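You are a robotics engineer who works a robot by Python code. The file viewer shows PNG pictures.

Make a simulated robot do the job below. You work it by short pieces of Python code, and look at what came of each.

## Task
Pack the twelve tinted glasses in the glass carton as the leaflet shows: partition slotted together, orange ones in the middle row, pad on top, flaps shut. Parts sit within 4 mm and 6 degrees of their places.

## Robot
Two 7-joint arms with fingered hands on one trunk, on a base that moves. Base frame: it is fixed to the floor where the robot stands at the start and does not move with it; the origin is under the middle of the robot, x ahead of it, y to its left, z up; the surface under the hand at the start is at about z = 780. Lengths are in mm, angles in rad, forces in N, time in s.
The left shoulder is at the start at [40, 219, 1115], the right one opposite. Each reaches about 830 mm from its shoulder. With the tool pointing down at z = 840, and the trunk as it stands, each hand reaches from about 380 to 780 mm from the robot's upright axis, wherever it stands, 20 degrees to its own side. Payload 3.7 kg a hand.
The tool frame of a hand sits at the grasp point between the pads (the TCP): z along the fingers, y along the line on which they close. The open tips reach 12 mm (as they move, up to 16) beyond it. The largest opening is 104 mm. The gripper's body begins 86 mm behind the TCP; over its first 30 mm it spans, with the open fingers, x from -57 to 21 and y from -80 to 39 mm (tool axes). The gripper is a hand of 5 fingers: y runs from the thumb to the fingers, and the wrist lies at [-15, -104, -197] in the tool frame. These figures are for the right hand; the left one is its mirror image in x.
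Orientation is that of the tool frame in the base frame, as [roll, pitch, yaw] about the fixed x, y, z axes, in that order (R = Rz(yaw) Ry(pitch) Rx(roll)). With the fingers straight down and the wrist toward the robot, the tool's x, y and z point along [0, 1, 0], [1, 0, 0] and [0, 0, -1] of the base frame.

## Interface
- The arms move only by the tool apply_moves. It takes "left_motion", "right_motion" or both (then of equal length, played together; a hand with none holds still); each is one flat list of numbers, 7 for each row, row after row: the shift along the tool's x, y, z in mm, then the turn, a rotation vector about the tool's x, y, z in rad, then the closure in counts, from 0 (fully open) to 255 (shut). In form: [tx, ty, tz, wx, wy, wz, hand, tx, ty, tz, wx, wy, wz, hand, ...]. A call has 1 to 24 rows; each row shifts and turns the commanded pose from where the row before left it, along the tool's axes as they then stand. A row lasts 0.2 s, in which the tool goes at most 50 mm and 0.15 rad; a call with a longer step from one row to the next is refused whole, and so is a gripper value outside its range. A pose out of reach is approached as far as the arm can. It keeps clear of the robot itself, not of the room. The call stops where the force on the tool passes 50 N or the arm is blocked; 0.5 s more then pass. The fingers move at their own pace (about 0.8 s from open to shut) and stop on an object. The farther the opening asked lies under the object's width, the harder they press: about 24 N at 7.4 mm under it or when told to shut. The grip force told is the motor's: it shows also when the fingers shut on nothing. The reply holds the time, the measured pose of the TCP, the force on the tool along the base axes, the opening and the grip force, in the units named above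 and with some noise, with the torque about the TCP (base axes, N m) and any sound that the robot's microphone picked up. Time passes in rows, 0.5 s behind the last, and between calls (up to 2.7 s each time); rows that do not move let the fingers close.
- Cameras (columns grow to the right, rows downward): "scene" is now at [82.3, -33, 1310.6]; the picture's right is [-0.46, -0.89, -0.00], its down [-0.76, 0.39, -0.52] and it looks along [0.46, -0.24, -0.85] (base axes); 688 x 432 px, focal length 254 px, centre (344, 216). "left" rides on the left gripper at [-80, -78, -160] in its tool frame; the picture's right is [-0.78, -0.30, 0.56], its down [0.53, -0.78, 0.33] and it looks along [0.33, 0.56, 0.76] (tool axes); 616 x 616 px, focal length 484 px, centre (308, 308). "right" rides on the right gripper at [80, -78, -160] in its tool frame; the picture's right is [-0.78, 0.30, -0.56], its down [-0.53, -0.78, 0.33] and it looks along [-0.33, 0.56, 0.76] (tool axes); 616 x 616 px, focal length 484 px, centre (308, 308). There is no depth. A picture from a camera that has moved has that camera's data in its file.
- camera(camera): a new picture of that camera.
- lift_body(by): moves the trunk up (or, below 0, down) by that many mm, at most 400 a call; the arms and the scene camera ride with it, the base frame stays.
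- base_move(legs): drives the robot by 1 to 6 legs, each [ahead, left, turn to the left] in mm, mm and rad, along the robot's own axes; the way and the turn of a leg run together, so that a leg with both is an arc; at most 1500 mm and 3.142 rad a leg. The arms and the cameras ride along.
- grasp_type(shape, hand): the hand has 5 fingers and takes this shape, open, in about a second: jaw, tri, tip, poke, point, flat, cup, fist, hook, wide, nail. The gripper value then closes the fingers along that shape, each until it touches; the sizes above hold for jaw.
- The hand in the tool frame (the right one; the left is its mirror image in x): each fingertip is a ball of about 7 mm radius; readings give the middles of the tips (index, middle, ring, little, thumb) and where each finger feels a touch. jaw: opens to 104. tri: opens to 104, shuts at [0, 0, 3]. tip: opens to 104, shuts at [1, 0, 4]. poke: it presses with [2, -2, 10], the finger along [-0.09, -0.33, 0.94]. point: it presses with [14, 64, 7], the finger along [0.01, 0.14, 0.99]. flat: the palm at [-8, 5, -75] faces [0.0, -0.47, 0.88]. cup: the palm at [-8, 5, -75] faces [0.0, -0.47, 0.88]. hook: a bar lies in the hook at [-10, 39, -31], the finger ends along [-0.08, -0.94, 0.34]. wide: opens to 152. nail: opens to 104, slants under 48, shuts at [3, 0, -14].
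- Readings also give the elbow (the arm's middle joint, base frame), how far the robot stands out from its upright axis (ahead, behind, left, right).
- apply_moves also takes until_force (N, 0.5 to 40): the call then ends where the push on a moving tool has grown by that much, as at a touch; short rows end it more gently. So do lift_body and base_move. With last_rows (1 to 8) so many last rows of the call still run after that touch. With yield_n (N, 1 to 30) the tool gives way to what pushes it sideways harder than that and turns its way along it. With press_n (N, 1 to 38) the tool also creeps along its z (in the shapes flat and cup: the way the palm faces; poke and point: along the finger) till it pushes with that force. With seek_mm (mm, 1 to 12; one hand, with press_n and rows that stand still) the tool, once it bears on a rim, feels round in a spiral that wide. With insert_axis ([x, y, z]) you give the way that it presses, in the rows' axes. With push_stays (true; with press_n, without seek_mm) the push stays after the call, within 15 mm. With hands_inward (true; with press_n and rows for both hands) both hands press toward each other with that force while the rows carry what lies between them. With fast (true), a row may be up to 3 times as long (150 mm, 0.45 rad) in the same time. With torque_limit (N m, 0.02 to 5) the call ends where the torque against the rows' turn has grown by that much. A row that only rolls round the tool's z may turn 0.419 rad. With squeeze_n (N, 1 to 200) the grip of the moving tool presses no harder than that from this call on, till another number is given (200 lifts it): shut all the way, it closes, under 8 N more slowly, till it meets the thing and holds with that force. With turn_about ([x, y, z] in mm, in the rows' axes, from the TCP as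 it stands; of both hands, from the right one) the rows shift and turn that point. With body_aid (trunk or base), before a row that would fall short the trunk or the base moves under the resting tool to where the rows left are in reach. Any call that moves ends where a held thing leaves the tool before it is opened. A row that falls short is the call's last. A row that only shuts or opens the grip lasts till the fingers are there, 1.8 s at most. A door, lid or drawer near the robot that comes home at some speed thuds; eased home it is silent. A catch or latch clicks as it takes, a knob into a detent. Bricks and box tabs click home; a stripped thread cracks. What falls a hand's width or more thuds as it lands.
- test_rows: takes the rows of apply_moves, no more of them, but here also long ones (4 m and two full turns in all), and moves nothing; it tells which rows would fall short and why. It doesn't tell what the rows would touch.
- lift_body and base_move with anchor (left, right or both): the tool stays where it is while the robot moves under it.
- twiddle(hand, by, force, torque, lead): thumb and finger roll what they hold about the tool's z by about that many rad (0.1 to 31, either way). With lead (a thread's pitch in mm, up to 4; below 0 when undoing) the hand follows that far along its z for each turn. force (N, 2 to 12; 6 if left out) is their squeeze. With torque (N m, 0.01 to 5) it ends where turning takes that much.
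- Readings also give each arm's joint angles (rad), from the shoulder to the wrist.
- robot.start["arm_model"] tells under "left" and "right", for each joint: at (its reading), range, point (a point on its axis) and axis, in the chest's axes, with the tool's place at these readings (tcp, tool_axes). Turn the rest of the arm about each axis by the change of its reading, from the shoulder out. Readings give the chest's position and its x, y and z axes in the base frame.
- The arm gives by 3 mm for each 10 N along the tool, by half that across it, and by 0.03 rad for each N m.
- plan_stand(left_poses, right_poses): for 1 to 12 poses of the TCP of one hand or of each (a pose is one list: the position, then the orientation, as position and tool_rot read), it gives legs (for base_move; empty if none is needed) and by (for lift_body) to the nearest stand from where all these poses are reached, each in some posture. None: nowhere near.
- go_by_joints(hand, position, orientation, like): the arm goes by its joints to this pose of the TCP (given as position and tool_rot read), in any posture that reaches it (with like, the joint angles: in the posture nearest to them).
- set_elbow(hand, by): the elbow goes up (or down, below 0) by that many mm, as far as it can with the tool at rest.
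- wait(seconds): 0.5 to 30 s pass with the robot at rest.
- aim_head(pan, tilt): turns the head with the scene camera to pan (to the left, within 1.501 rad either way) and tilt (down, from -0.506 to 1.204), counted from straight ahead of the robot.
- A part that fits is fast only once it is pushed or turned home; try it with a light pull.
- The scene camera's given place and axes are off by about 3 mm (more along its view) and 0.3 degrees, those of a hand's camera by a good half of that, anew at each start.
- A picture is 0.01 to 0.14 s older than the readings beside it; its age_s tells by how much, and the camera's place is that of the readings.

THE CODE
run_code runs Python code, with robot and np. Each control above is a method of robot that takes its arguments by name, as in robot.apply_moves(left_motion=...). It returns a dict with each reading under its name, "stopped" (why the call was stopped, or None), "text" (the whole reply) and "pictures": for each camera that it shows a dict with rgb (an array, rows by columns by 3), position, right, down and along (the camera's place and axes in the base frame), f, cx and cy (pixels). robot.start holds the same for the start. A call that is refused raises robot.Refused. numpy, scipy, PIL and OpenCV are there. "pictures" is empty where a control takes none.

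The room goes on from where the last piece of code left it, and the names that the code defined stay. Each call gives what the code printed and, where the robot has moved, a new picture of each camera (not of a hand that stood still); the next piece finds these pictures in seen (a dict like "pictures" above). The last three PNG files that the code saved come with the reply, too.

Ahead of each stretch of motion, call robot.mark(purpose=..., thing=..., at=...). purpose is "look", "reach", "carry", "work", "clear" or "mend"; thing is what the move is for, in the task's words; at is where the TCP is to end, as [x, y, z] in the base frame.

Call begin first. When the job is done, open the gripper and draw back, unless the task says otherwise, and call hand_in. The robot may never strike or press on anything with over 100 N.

Request:
begin()

```text
The code runs in /workdir/runs/start0.
clock: 0.0
left_position: [586.0, 10.2, 1047.2]
left_tool_rot: [-3.138, -0.001, 1.571]
left_ft_force: [-0.4, -0.4, 0.3]
left_torque: [0.02, -0.02, -0.03]
left_finger_gap: 103.7
left_finger_force: 0.0
left_shape: jaw
left_fingertips: [[-6.8, 58.2, 3.1], [11.0, 57.8, 3.9], [28.1, 60.0, 0.7], [43.1, 57.1, -19.6], [-0.3, -58.9, 1.8]]
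left_joint angles: [1.759, 0.248, -1.422, 1.37, -2.011, 1.51, -2.04]
left_elbow: [346.3, 278.2, 1177.4]
right_position: [348.5, -348.6, 1075.7]
right_tool_rot: [-3.14, 0.001, 1.57]
right_ft_force: [0.5, 0.0, 0.1]
right_torque: [-0.05, -0.02, -0.02]
right_finger_gap: 103.6
right_finger_force: 0.0
right_shape: jaw
right_fingertips: [[5.7, 58.3, 2.5], [-10.8, 59.2, 4.4], [-28.2, 59.5, 0.4], [-43.2, 57.6, -19.4], [0.1, -59.5, 1.0]]
right_joint angles: [0.461, 2.241, -0.185, 2.271, 1.915, -0.876, 0.574]
right_elbow: [-28.6, -471.5, 1300.7]
trunk travel left (down, up): [-352.0, 119.0]
robot x, y, heading: [-3.1, -1.3, -0.01]
stands out: [662.0, 373.0, 344.0, 550.0]
chest position: [2.6, -1.7, 1113.3]
chest axes: [[1.0, 0.0, -0.0012], [0.0, 1.0, 0.0015], [0.0012, -0.0015, 1.0]]
head pan, tilt: [-0.473, 1.023]
at 0 s; pictures: scene, right, left
```

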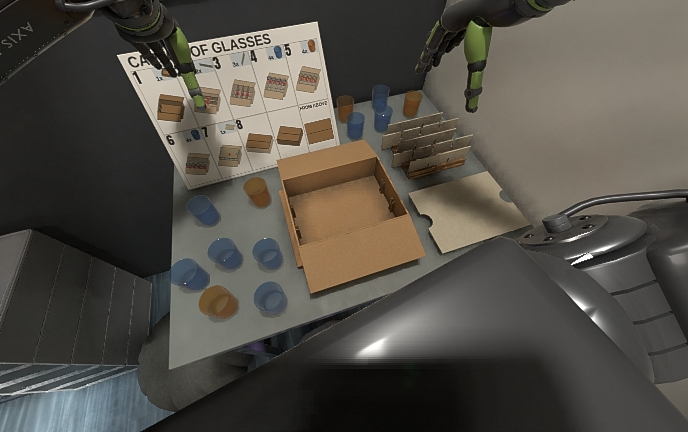

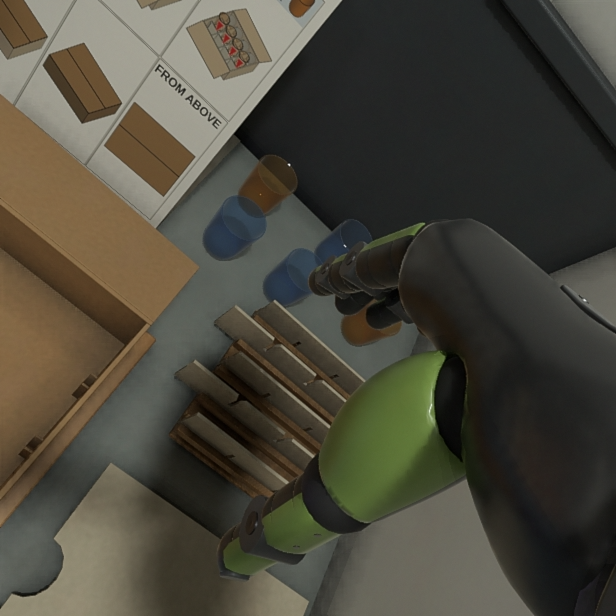

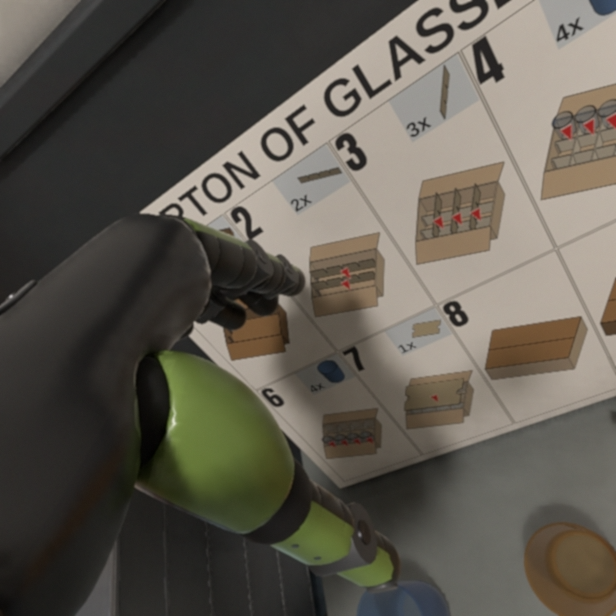

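```python
import numpy as np, cv2, os, json
from PIL import Image
print(robot.start.keys())
P=robot.start['pictures']
for k,v in P.items():
    print(k,{a:(b if a!='rgb' else b.shape) for a,b in v.items()})
def crop(pic,x0,y0,x1,y1,s,name):
    im=Image.fromarray(np.asarray(pic['rgb']).astype(np.uint8)).crop((x0,y0,x1,y1))
    im=im.resize((int((x1-x0)*s),int((y1-y0)*s)),Image.BICUBIC); im.save(name)
crop(P['scene'],110,10,350,200,5,'a.png')
crop(P['scene'],260,70,550,310,4.5,'b.png')
crop(P['left'],150,0,616,500,2.5,'c.png')
print(robot.start['arm_model'])
print(os.getcwd())
```

```text
dict_keys(['stopped', 'text', 'clock', 'left_position', 'left_tool_rot', 'left_ft_force', 'left_torque', 'left_finger_gap', 'left_finger_force', 'left_shape', 'left_fingertips', 'left_joint angles', 'left_elbow', 'right_position', 'right_tool_rot', 'right_ft_force', 'right_torque', 'right_finger_gap', 'right_finger_force', 'right_shape', 'right_fingertips', 'right_joint angles', 'right_elbow', 'trunk travel left (down, up)', 'robot x, y, heading', 'stands out', 'chest position', 'chest axes', 'head pan, tilt', 'pictures', 'arm_model'])
scene {'position': array([  82.3,  -33. , 1310.6]), 'right': array([-4.553e-01, -8.904e-01, -8.000e-04]), 'down': array([-0.7609,  0.3895, -0.519 ]), 'along': array([ 0.4624, -0.2357, -0.8548]), 'f': 253.6, 'cx': 344.0, 'cy': 216.0, 'age_s': 0.086, 'rgb': (432, 688, 3)}
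right {'position': array([ 271.3, -267.3, 1235.2]), 'right': array([ 0.2953, -0.7756,  0.5579]), 'down': array([-0.7765, -0.5351, -0.3329]), 'along': array([ 0.5567, -0.3349, -0.7602]), 'f': 484.2, 'cx': 308.0, 'cy': 308.0, 'age_s': 0.095, 'rgb': (616, 616, 3)}
left {'position': array([ 509.1,  -72.3, 1206.5]), 'right': array([-0.2968, -0.7752, -0.5576]), 'down': array([-0.777 ,  0.5356, -0.3309]), 'along': array([ 0.5551,  0.335 , -0.7613]), 'f': 484.2, 'cx': 308.0, 'cy': 308.0, 'age_s': 0.086, 'rgb': (616, 616, 3)}
{'left': {'at': [1.75947, 0.24801, -1.42157, 1.36939, -2.00992, 1.51041, -2.04012], 'range': [[-1.15192, 2.96706], [-0.40143, 2.56563], [-2.56563, 2.56563], [0.03491, 2.51327], [-2.86234, 2.86234], [-2.00713, 2.00713], [-3.00197, 3.00197]], 'point': [[38.7, 152.3, 0.4], [38.7, 220.8, 0.3], [129.3, 244.2, 17.7], [344.8, 279.6, 62.1], [399.8, 204.9, 86.1], [478.8, 27.7, 131.0], [511.9, 27.7, 87.2]], 'axis': [[0.0, -1.0, 0.0015], [-0.1887, 0.0015, 0.982], [-0.952, -0.2458, -0.1826], [0.2225, -0.1456, -0.964], [-0.3966, 0.8898, -0.2259], [0.7115, 0.4534, 0.5368], [-0.603, 0.0016, 0.7978]], 'slides': [False, False, False, False, False, False, False], 'tcp': [583.5, 12.3, -66.0], 'tool_axes': [[0.0, 1.0, -0.0021], [1.0, 0.0, 0.0014], [0.0014, -0.0021, -1.0]]}, 'right': {'at': [0.46147, 2.241, -0.18466, 2.27137, 1.91375, -0.87616, 0.57491], 'range': [[-1.15192, 2.96706], [-0.40143, 2.56563], [-2.56563, 2.56563], [0.03491, 2.51327], [-2.86234, 2.86234], [-2.00713, 2.00713], [-3.00197, 3.00197]], 'point': [[38.7, -148.9, 0.9], [38.7, -217.5, 1.0], [12.3, -291.9, 54.0], [-30.4, -468.0, 183.9], [61.9, -442.3, 184.9], [241.2, -359.1, 160.6], [274.4, -359.2, 116.8]], 'axis': [[0.0, -1.0, 0.0015], [-0.8949, -0.0007, -0.4463], [-0.2772, -0.7828, 0.5571], [-0.1794, 0.6118,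 0.7704], [0.9003, 0.4178, -0.1221], [0.4338, -0.8383, 0.3302], [0.6036, -0.0016, -0.7973]], 'slides': [False, False, False, False, False, False, False], 'tcp': [346.0, -344.6, -36.4], 'tool_axes': [[-0.0004, 1.0, -0.0023], [1.0, 0.0004, 0.0023], [0.0023, -0.0023, -1.0]]}}
/workdir/runs/start0
at 0 s; pictures: a.png, b.png, c.png
```

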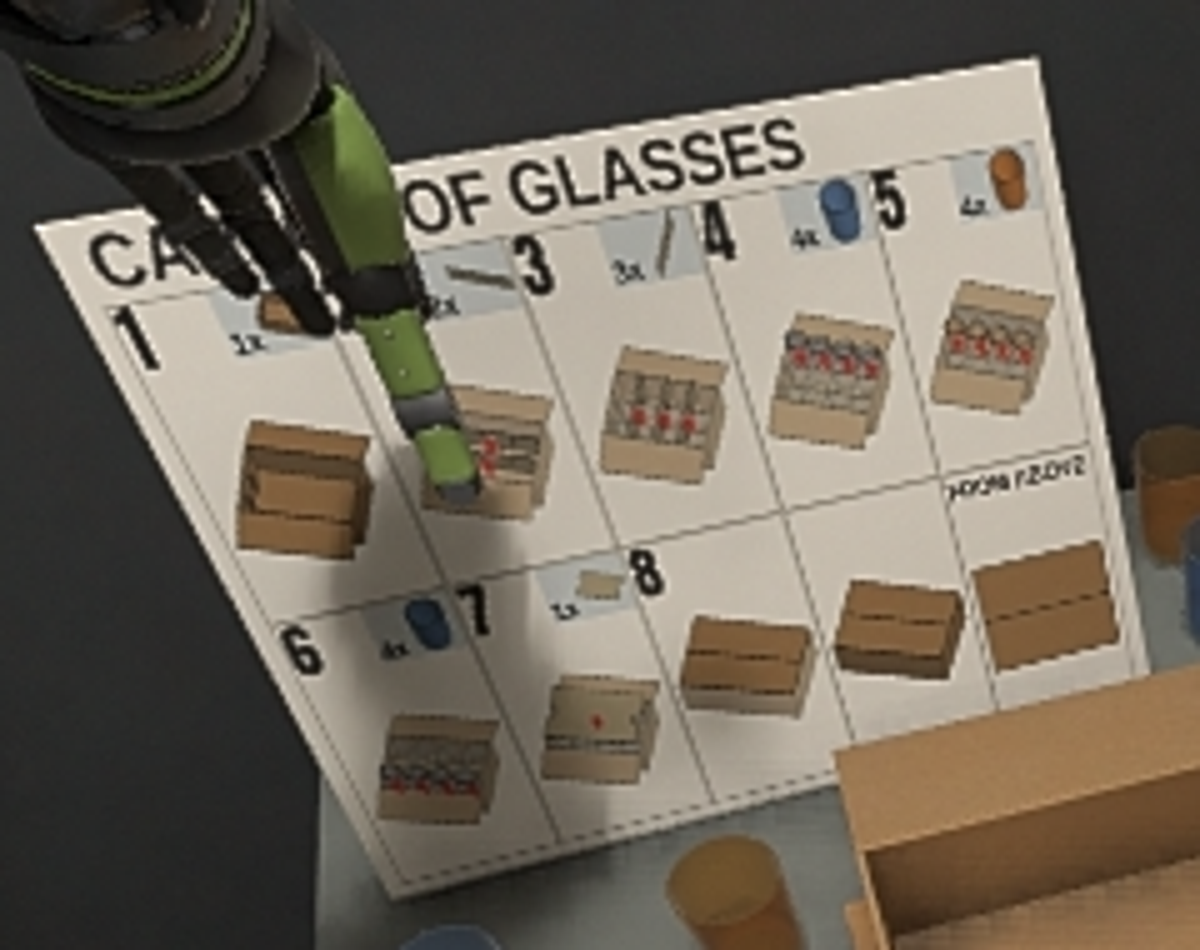

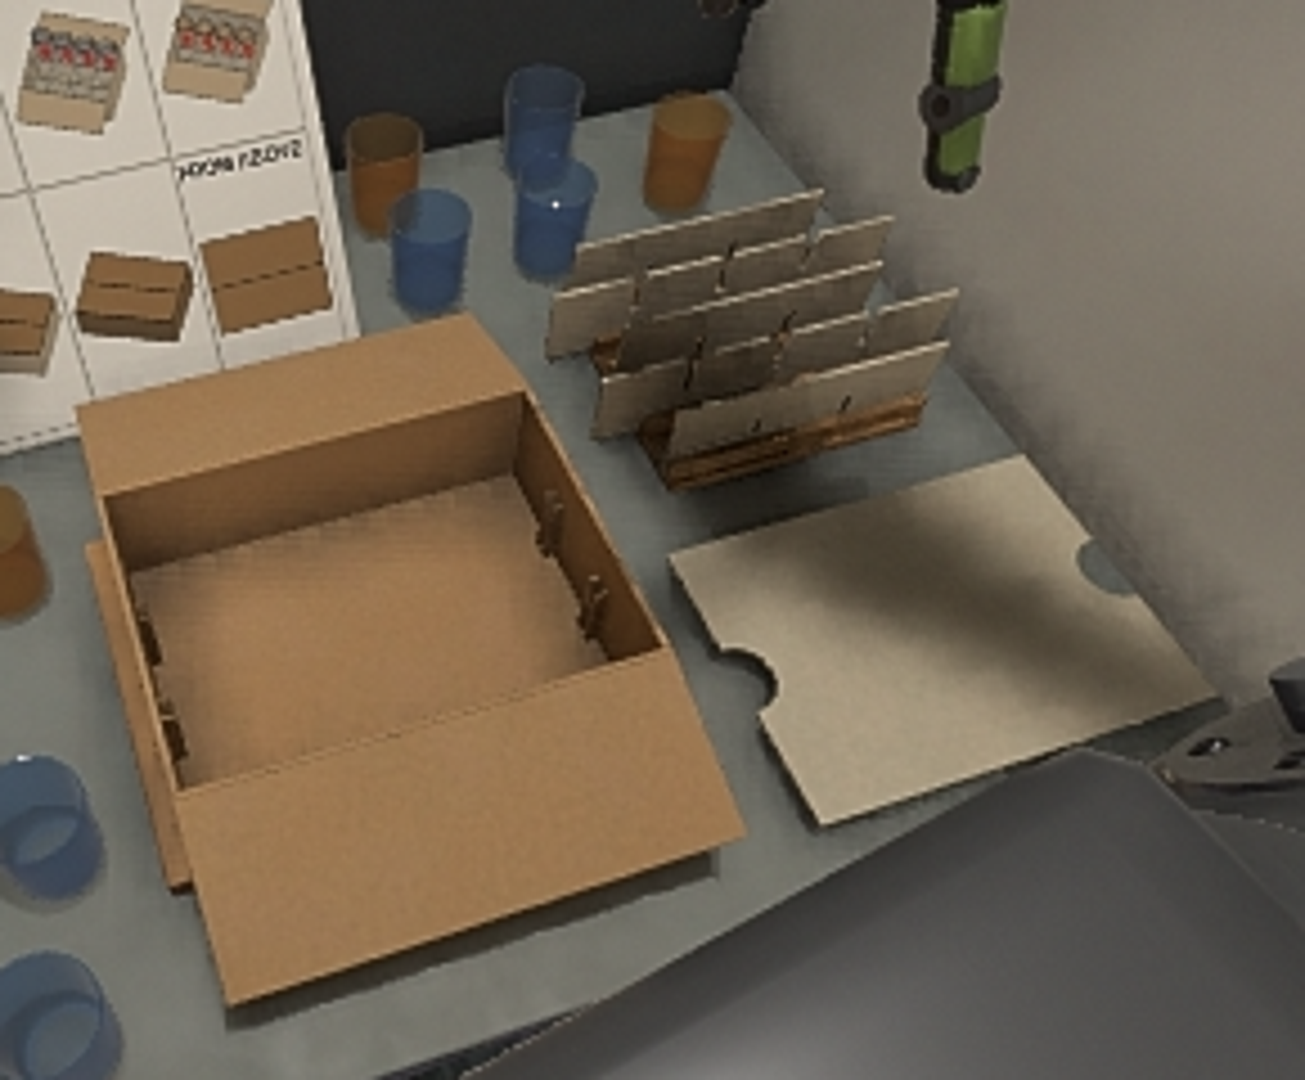

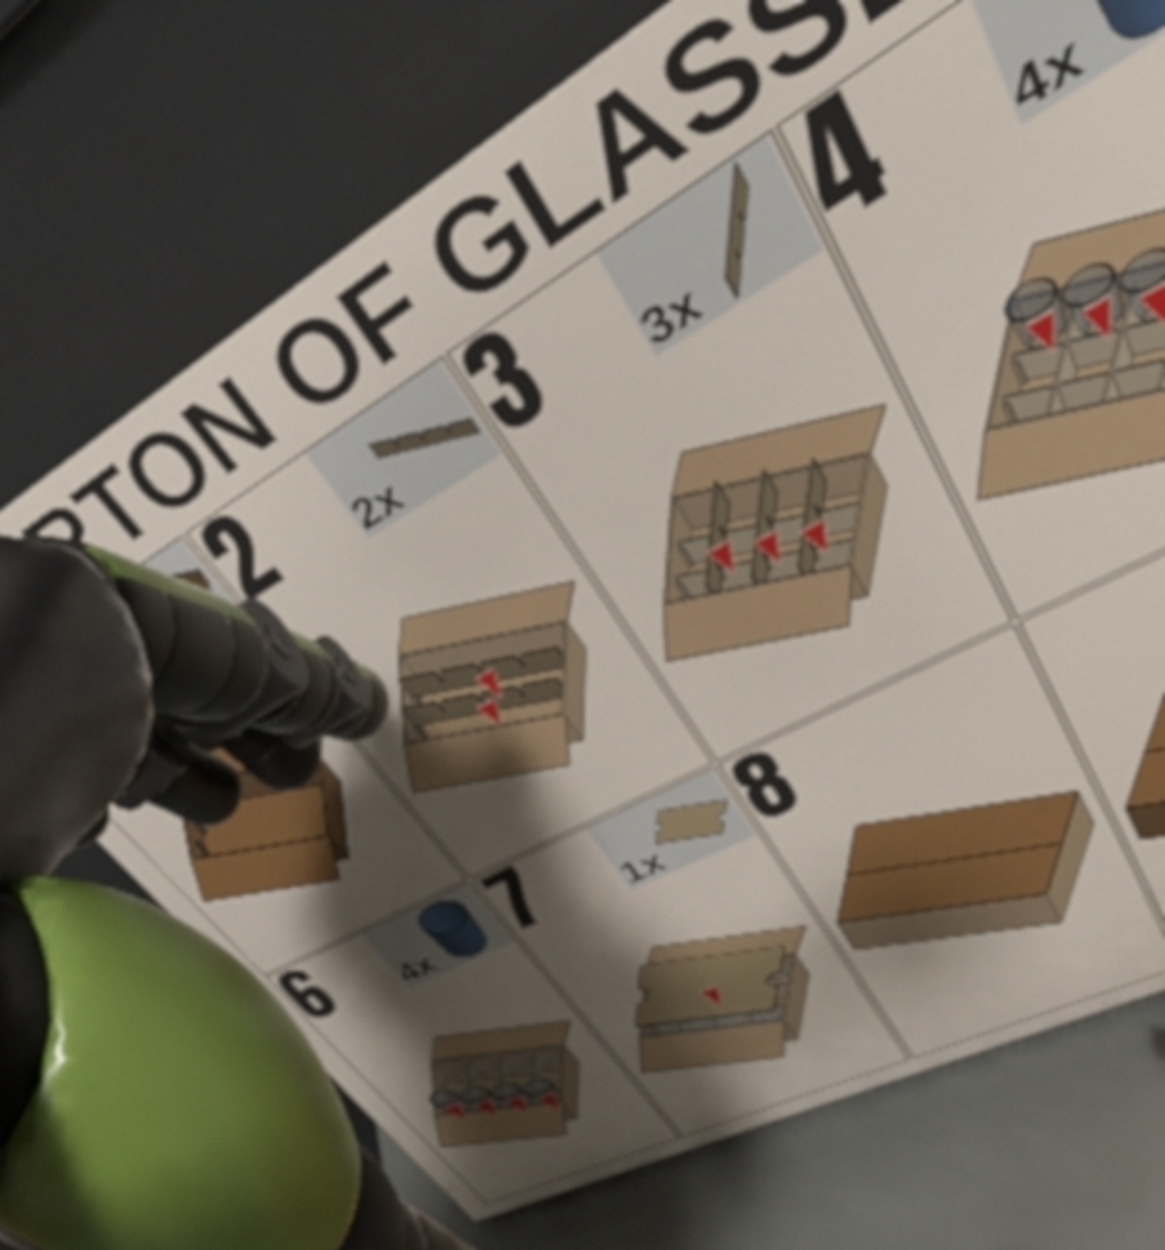

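```python
from scipy.spatial.transform import Rotation as Rot
from scipy.optimize import least_squares
from PIL import ImageDraw
def grab(cam,n=6):
    ims=[];p=None
    for i in range(n):
        r=robot.camera(camera=cam); p=dict(r['pictures'][cam]); ims.append(np.asarray(p['rgb']).astype(np.float32))
    p['rgb']=np.mean(ims,0); p['read']={k:v for k,v in r.items() if k not in('pictures','text')}
    return p
def ray(p,u,v):
    d=np.array(p['along'])+np.array(p['right'])*(u-p['cx'])/p['f']+np.array(p['down'])*(v-p['cy'])/p['f']
    return np.array(p['position']),d/np.linalg.norm(d)
def onz(p,u,v,z):
    o,d=ray(p,u,v); return o+d*(z-o[2])/d[2]
def proj(p,X):
    X=np.asarray(X,float)-np.array(p['position']); w=X@np.array(p['along'])
    return np.stack([p['cx']+p['f']*(X@np.array(p['right']))/w,p['cy']+p['f']*(X@np.array(p['down']))/w],-1)
def tri(obs):
    A=np.zeros((3,3));b=np.zeros(3)
    for p,u,v in obs:
        o,d=ray(p,u,v);M=np.eye(3)-np.outer(d,d);A+=M;b+=M@o
    X=np.linalg.solve(A,b)
    return X,[np.round(proj(p,X)-[u,v],1) for p,u,v in obs]
def zoom(pic,x0,y0,x1,y1,s,name,gain=1.0,gamma=1.0,grid=10,pts=None,lines=None):
    a=np.asarray(pic['rgb']).astype(np.float32)
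    a=np.clip(255*(np.clip(a*gain,0,255)/255)**gamma,0,255)
    # continuous coords: pixel i covers [i,i+1)
    W,H=int((x1-x0)*s),int((y1-y0)*s)
    M=np.array([[1/s,0,x0+0.5/s-0.5],[0,1/s,y0+0.5/s-0.5]])
    b=cv2.warpAffine(a,M,(W,H),flags=cv2.INTER_CUBIC|cv2.WARP_INVERSE_MAP)
    im=Image.fromarray(np.clip(b,0,255).astype(np.uint8)); d=ImageDraw.Draw(im)
    if grid:
        for x in range(int(np.ceil(x0/grid))*grid,int(x1),grid):
            d.line([((x-x0)*s,0),((x-x0)*s,8)],fill=(255,255,0)); d.text(((x-x0)*s+2,8),str(x),fill=(255,255,0))
        for y in range(int(np.ceil(y0/grid))*grid,int(y1),grid):
            d.line([(0,(y-y0)*s),(8,(y-y0)*s)],fill=(255,255,0)); d.text((10,(y-y0)*s-5),str(y),fill=(255,255,0))
    if pts is not None:
        for q in proj(pic,np.array(pts).reshape(-1,3)):
            x,y=(q[0]-x0)*s,(q[1]-y0)*s; d.ellipse([x-2,y-2,x+2,y+2],outline=(255,0,0))
    if lines is not None:
        for L in lines:
            q=proj(pic,np.array(L)); d.line([((a_-x0)*s,(b_-y0)*s) for a_,b_ in q],fill=(0,255,0),width=1)
    im.save(name)
S0=grab('scene',12);R0=grab('right',8);L0=grab('left',8)
print(S0['position'],S0['read']['clock'],L0['read']['clock'])
zoom(S0,370,75,490,195,10,'a.png',gamma=0.8)
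zoom(R0,150,260,400,510,5,'b.png',gamma=0.7)
zoom(R0,0,200,220,560,4,'c.png',gamma=0.7)
```

```text
Traceback (most recent call last):
  File "code2", line 46, in <module>
    print(S0['position'],S0['read']['clock'],L0['read']['clock'])
                         ~~~~~~~~~~^^^^^^^^^
KeyError: 'clock'
at 0 s; pictures: none, as the robot has not moved
```

```python
print(S0['position'],S0['read'])
zoom(S0,370,75,490,195,10,'a.png',gamma=0.8)
zoom(R0,150,260,400,510,5,'b.png',gamma=0.7)
zoom(R0,0,200,220,560,4,'c.png',gamma=0.7)
```

```text
[  82.3  -33.  1310.6] {'stopped': None, 'taken': ''}
at 0 s; pictures: a.png, b.png, c.png
```

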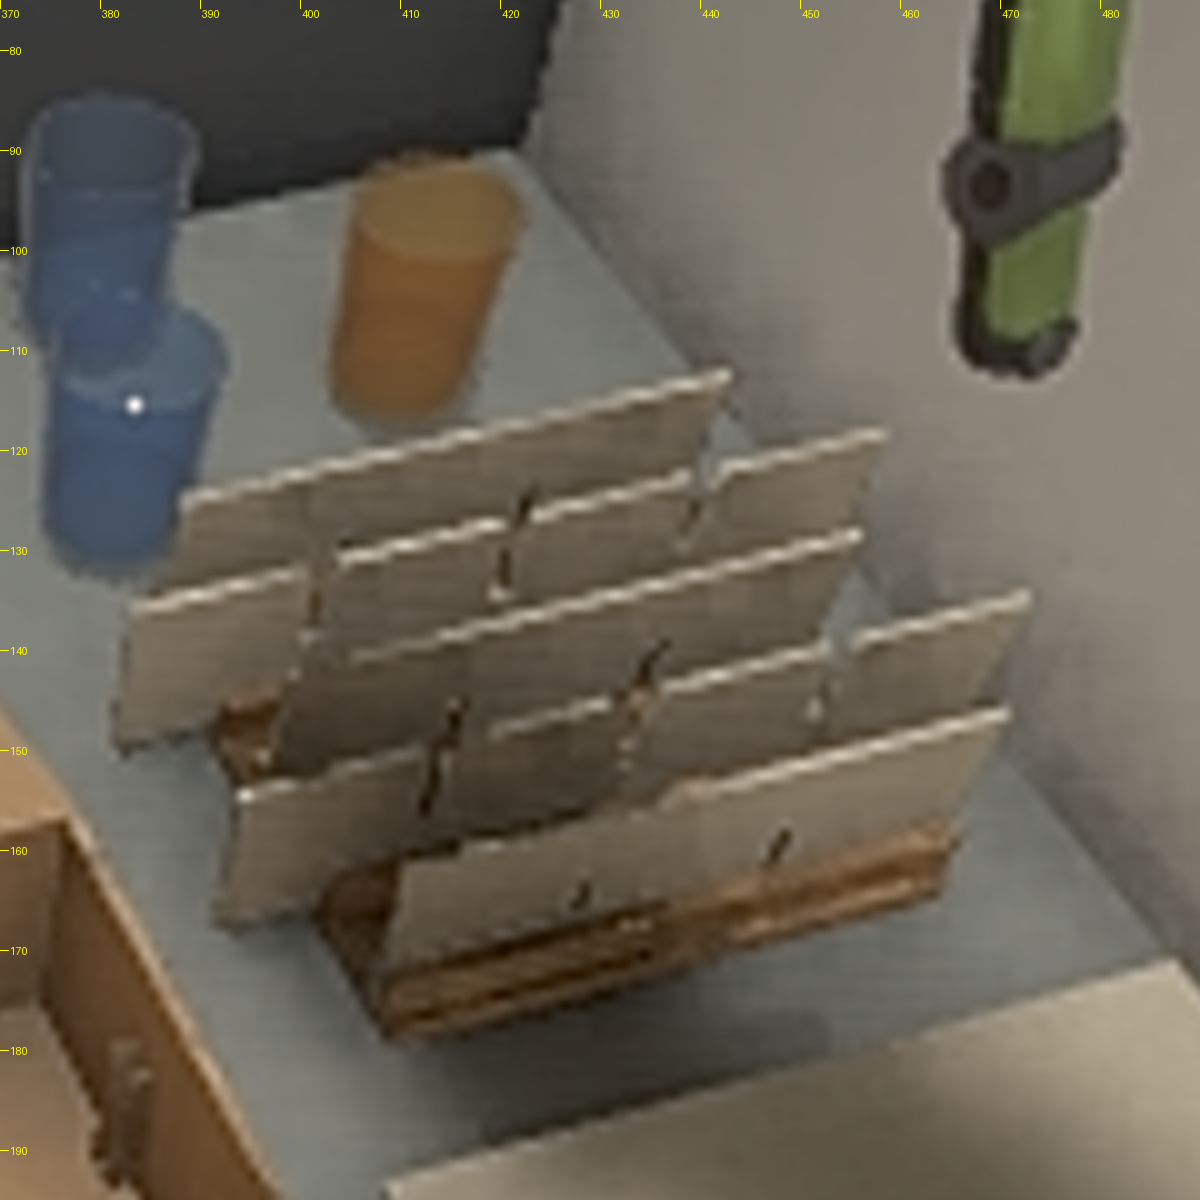

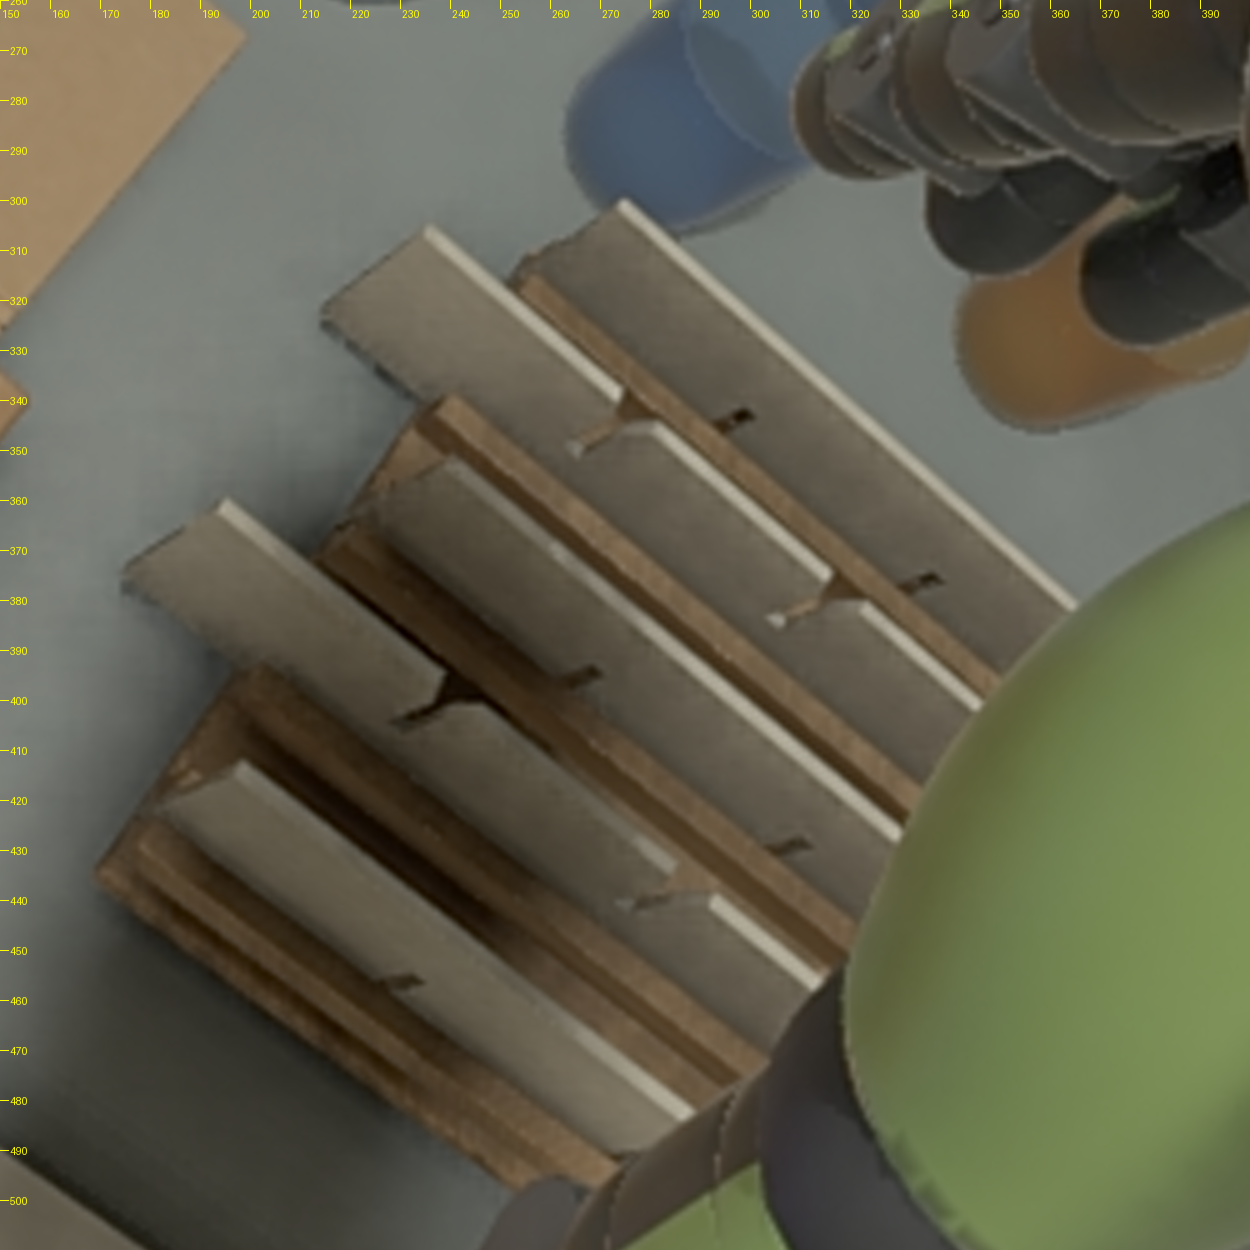

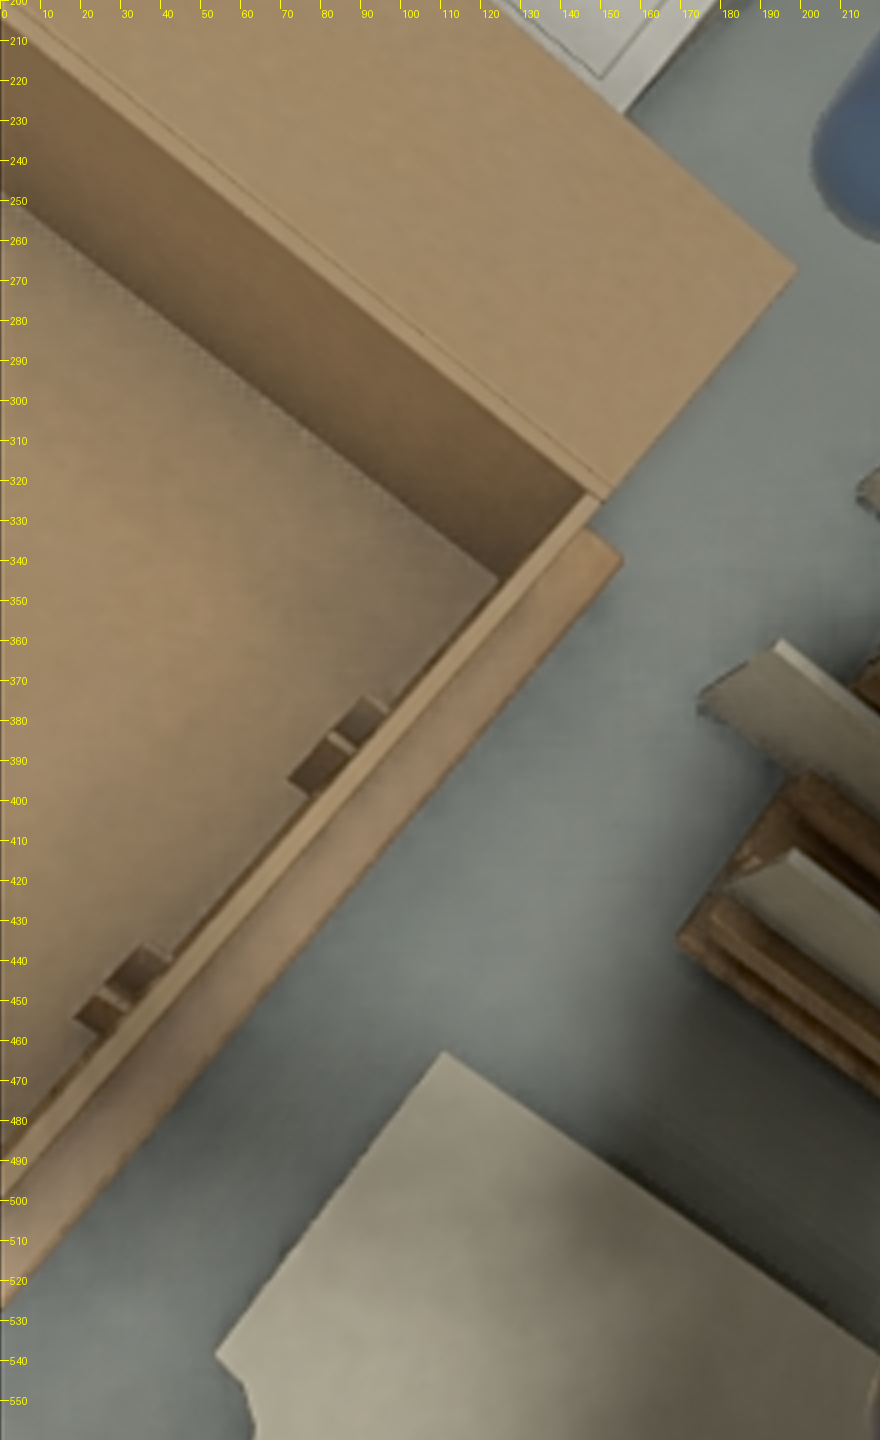

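```python
zoom(S0,270,135,350,215,14,'a.png',gamma=0.8)
zoom(S0,350,135,430,235,13,'b.png',gamma=0.8)
zoom(S0,275,205,435,305,8,'c.png',gamma=0.8)
for n,a,b in [('s1',(388.3,124.8),(274.5,300.5)),('s2',(383.2,135.8),(235.5,305.7)),('s3',(402,141.3),(240,352)),('s4',(393.8,154.5),(194.5,360.7)),('s5',(410,161),(198,412.7)),('pad',(408.6,193.5),(110.7,462.7)),('cfr',(376.5,157.2),(146.5,323)),('flap',(364.3,140),(199.3,267)),('floor',(374,175.3),(124.5,344.7)),('rack',(408.5,179),(169,435)),('s4bot',(391.5,167),(174,378)),('s2bot',(381.3,149.3),(214,324))]:
    print(n,*tri([(S0,*a),(R0,*b)]))
```

```text
s1 [ 538.21177472 -400.96485968  847.5269518 ] [array([-0.3, -0.2]), array([-0. ,  0.9])]
s2 [ 510.17777625 -367.97951874  844.27852319] [array([-0.2, -0.2]), array([-0. ,  0.8])]
s3 [ 460.23629026 -387.77327716  859.41468885] [array([-1.2, -0.7]), array([0.2, 4.1])]
s4 [ 441.55666086 -357.38292011  841.79405486] [array([-0.3, -0.2]), array([0.1, 0.9])]
s5 [ 402.09962362 -379.30406482  844.48643851] [array([-0.1, -0. ]), array([0.1, 0.4])]
pad [ 343.93592427 -343.6878187   802.81440032] [array([-0.9, -0.3]), array([0.4, 2.8])]
cfr [ 442.04937588 -304.54524015  856.76364797] [array([-0.4, -0.2]), array([0. , 1.3])]
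flap [ 530.70319848 -322.08444035  832.96472566] [array([-0.4, -0.4]), array([-0.1,  1.5])]
floor [ 442.13715194 -304.63165195  789.86687528] [array([-0.6, -0.3]), array([0. , 1.9])]
rack [ 389.2462963  -379.66356935  789.24471738] [array([-0.3, -0.1]), array([0.2, 1.1])]
s4bot [ 435.58820675 -356.0193317   800.90972877] [array([0.3, 0.1]), array([-0.1, -0.8])]
s2bot [ 506.77089989 -367.55495484  798.33985832] [array([0.1, 0. ]), array([ 0. , -0.2])]
at 0 s; pictures: a.png, b.png, c.png
```

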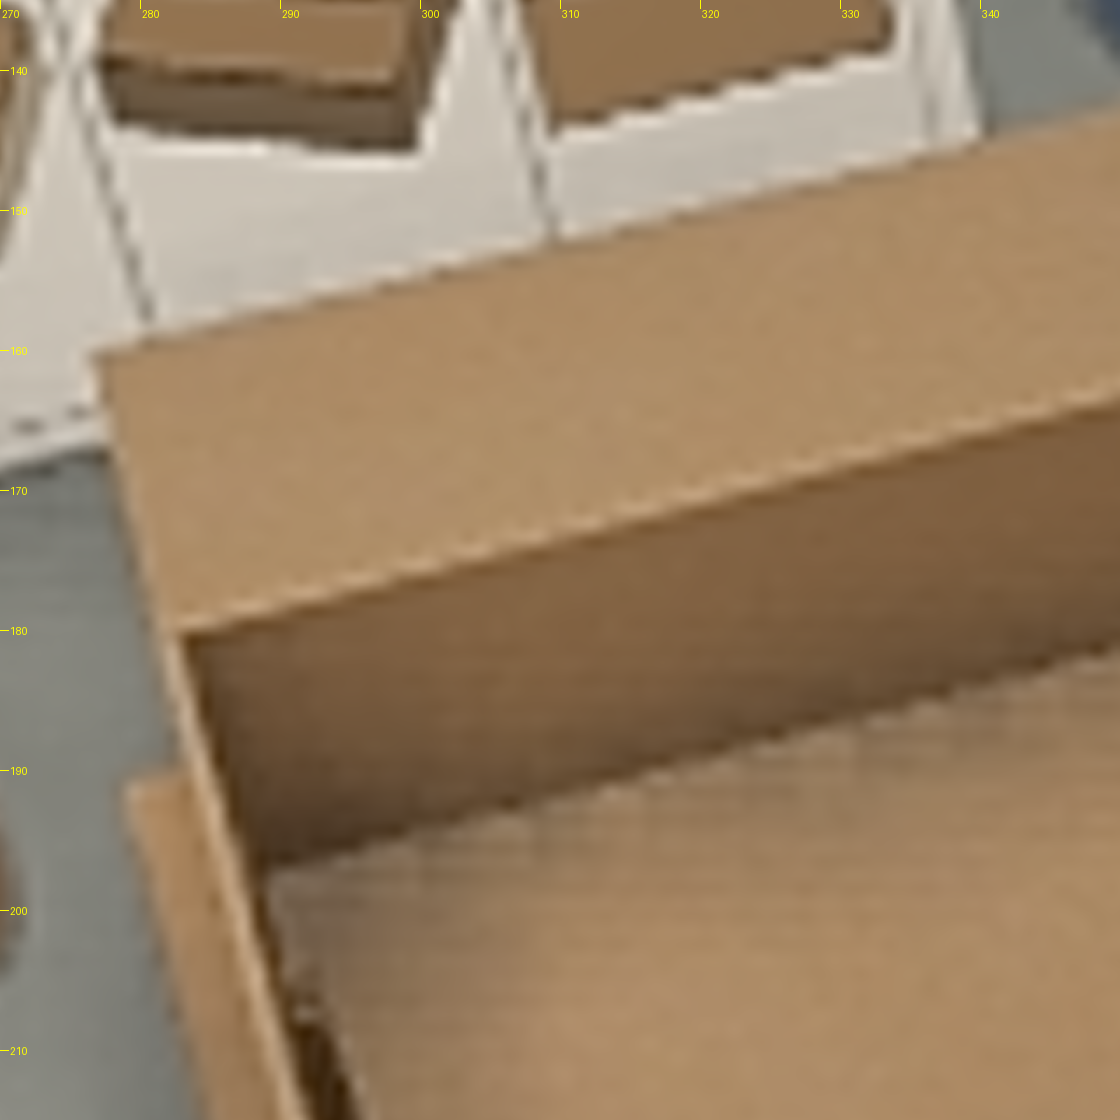

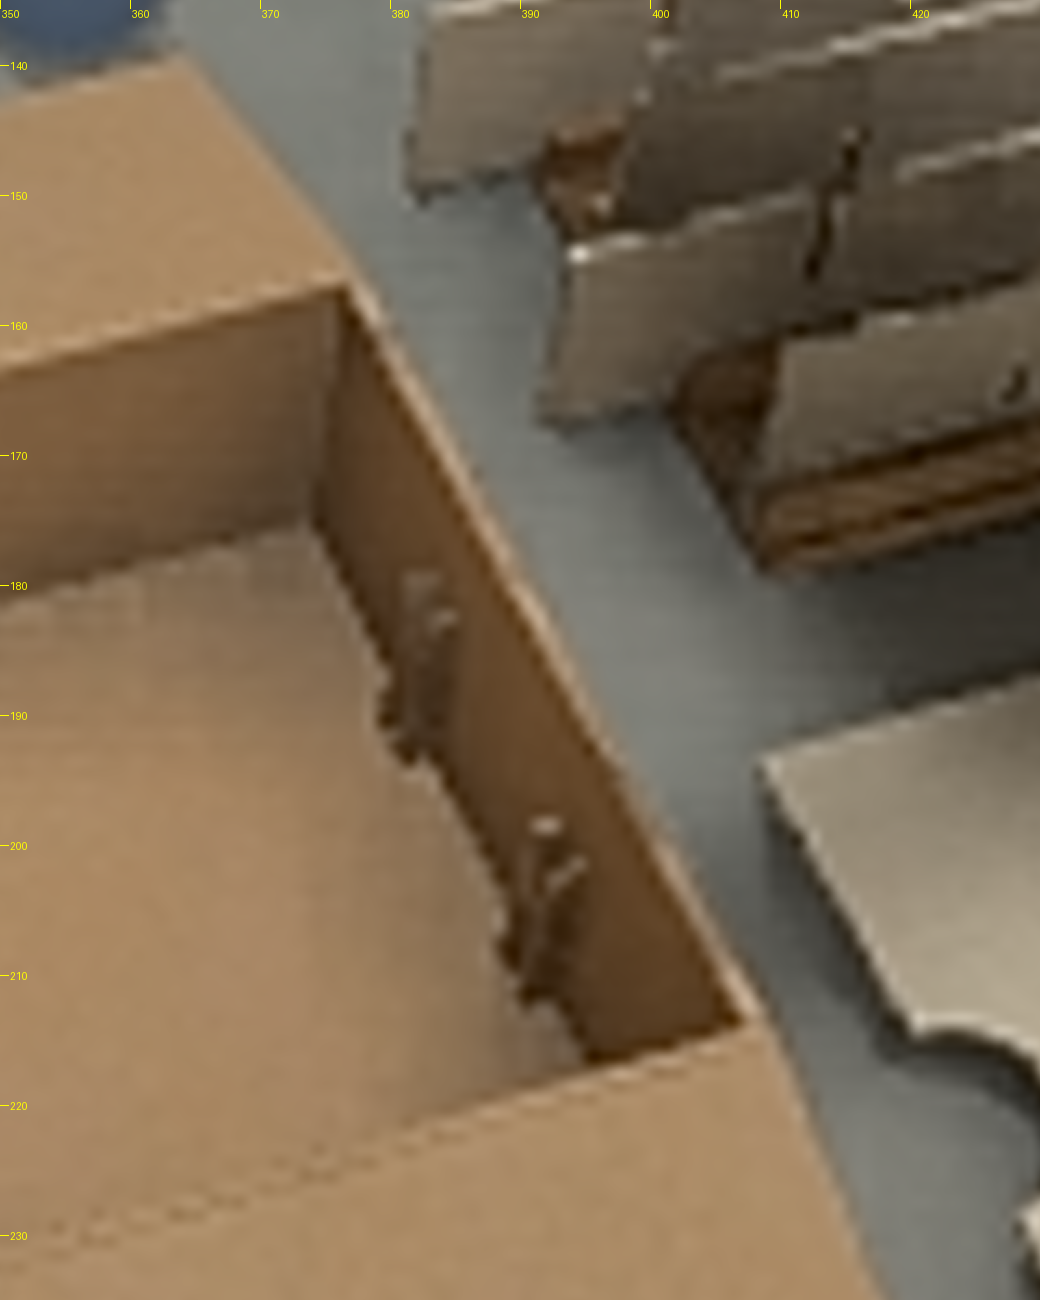

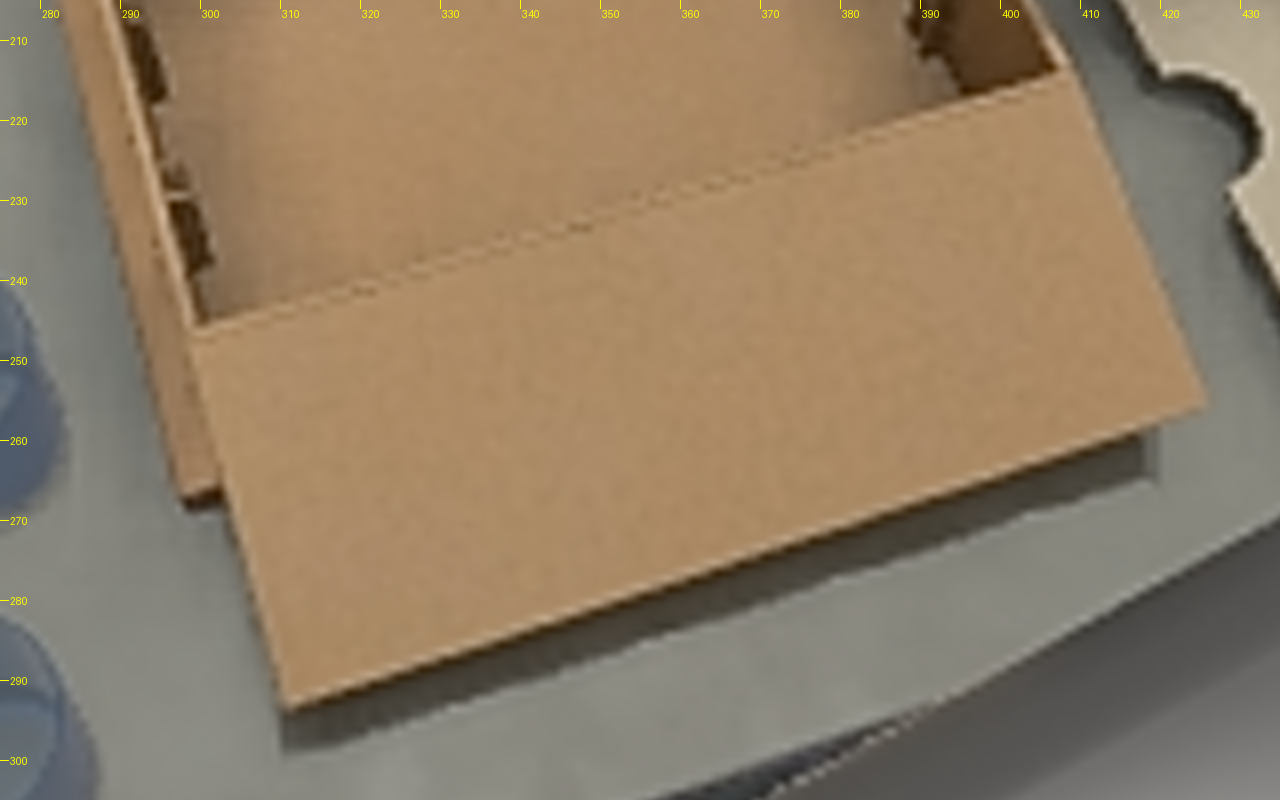

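```python
def top(pic,z,xr,yr,s,name=None,gamma=0.8,gain=1.0,grid=50,pts=None,lines=None,T=None):
    # image: up = +x, left=+y ; T optional 4x4 frame
    W,H=int((yr[1]-yr[0])*s),int((xr[1]-xr[0])*s)
    jj,ii=np.meshgrid(np.arange(W),np.arange(H))
    X=np.stack([xr[1]-(ii+.5)/s,yr[1]-(jj+.5)/s,np.full(ii.shape,float(z))],-1)
    if T is not None: X=X@T[:3,:3].T+T[:3,3]
    q=proj(pic,X).astype(np.float32)-0.5
    a=np.asarray(pic['rgb']).astype(np.float32); a=255*(np.clip(a*gain,0,255)/255)**gamma
    b=cv2.remap(a.astype(np.float32),q[...,0],q[...,1],cv2.INTER_CUBIC)
    im=Image.fromarray(np.clip(b,0,255).astype(np.uint8)); d=ImageDraw.Draw(im)
    f=lambda x,y:((yr[1]-y)*s,(xr[1]-x)*s)
    if grid:
        for x in range(int(np.ceil(xr[0]/grid))*grid,int(xr[1])+1,grid):
            d.text((2,f(x,0)[1]-5),str(x),fill=(255,255,0))
            for y in range(int(np.ceil(yr[0]/grid))*grid,int(yr[1])+1,grid):
                u,v=f(x,y); d.line([(u-2,v),(u+2,v)],fill=(255,255,0)); d.line([(u,v-2),(u,v+2)],fill=(255,255,0))
        for y in range(int(np.ceil(yr[0]/grid))*grid,int(yr[1])+1,grid): d.text((f(0,y)[0]-8,2),str(y),fill=(255,255,0))
    if pts is not None:
        for p in pts:
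            u,v=f(p[0],p[1]); d.ellipse([u-2,v-2,u+2,v+2],outline=(255,0,0))
    if lines is not None:
        for L in lines: d.line([f(p[0],p[1]) for p in L],fill=(0,255,0))
    if name: im.save(name)
    return im
top(S0,780,(100,850),(-700,300),1.3,'a.png')
top(S0,857,(100,850),(-700,300),1.3,'b.png')
zoom(S0,160,165,300,330,8,'c.png',gamma=0.8)
for n,a in [('fl',(283,180.3)),('fr',(376.5,157.2)),('nr',(407.2,213.6)),('nl',(300.3,245.3))]:
    print(n,onz(S0,*a,857))
```

```text
fl [476.4008477  -77.31697727 857.        ]
fr [ 440.74701556 -304.77642491  857.        ]
nr [ 272.33079764 -279.13740798  857.        ]
nl [306.9339164  -51.48178959 857.        ]
at 0 s; pictures: a.png, b.png, c.png
```

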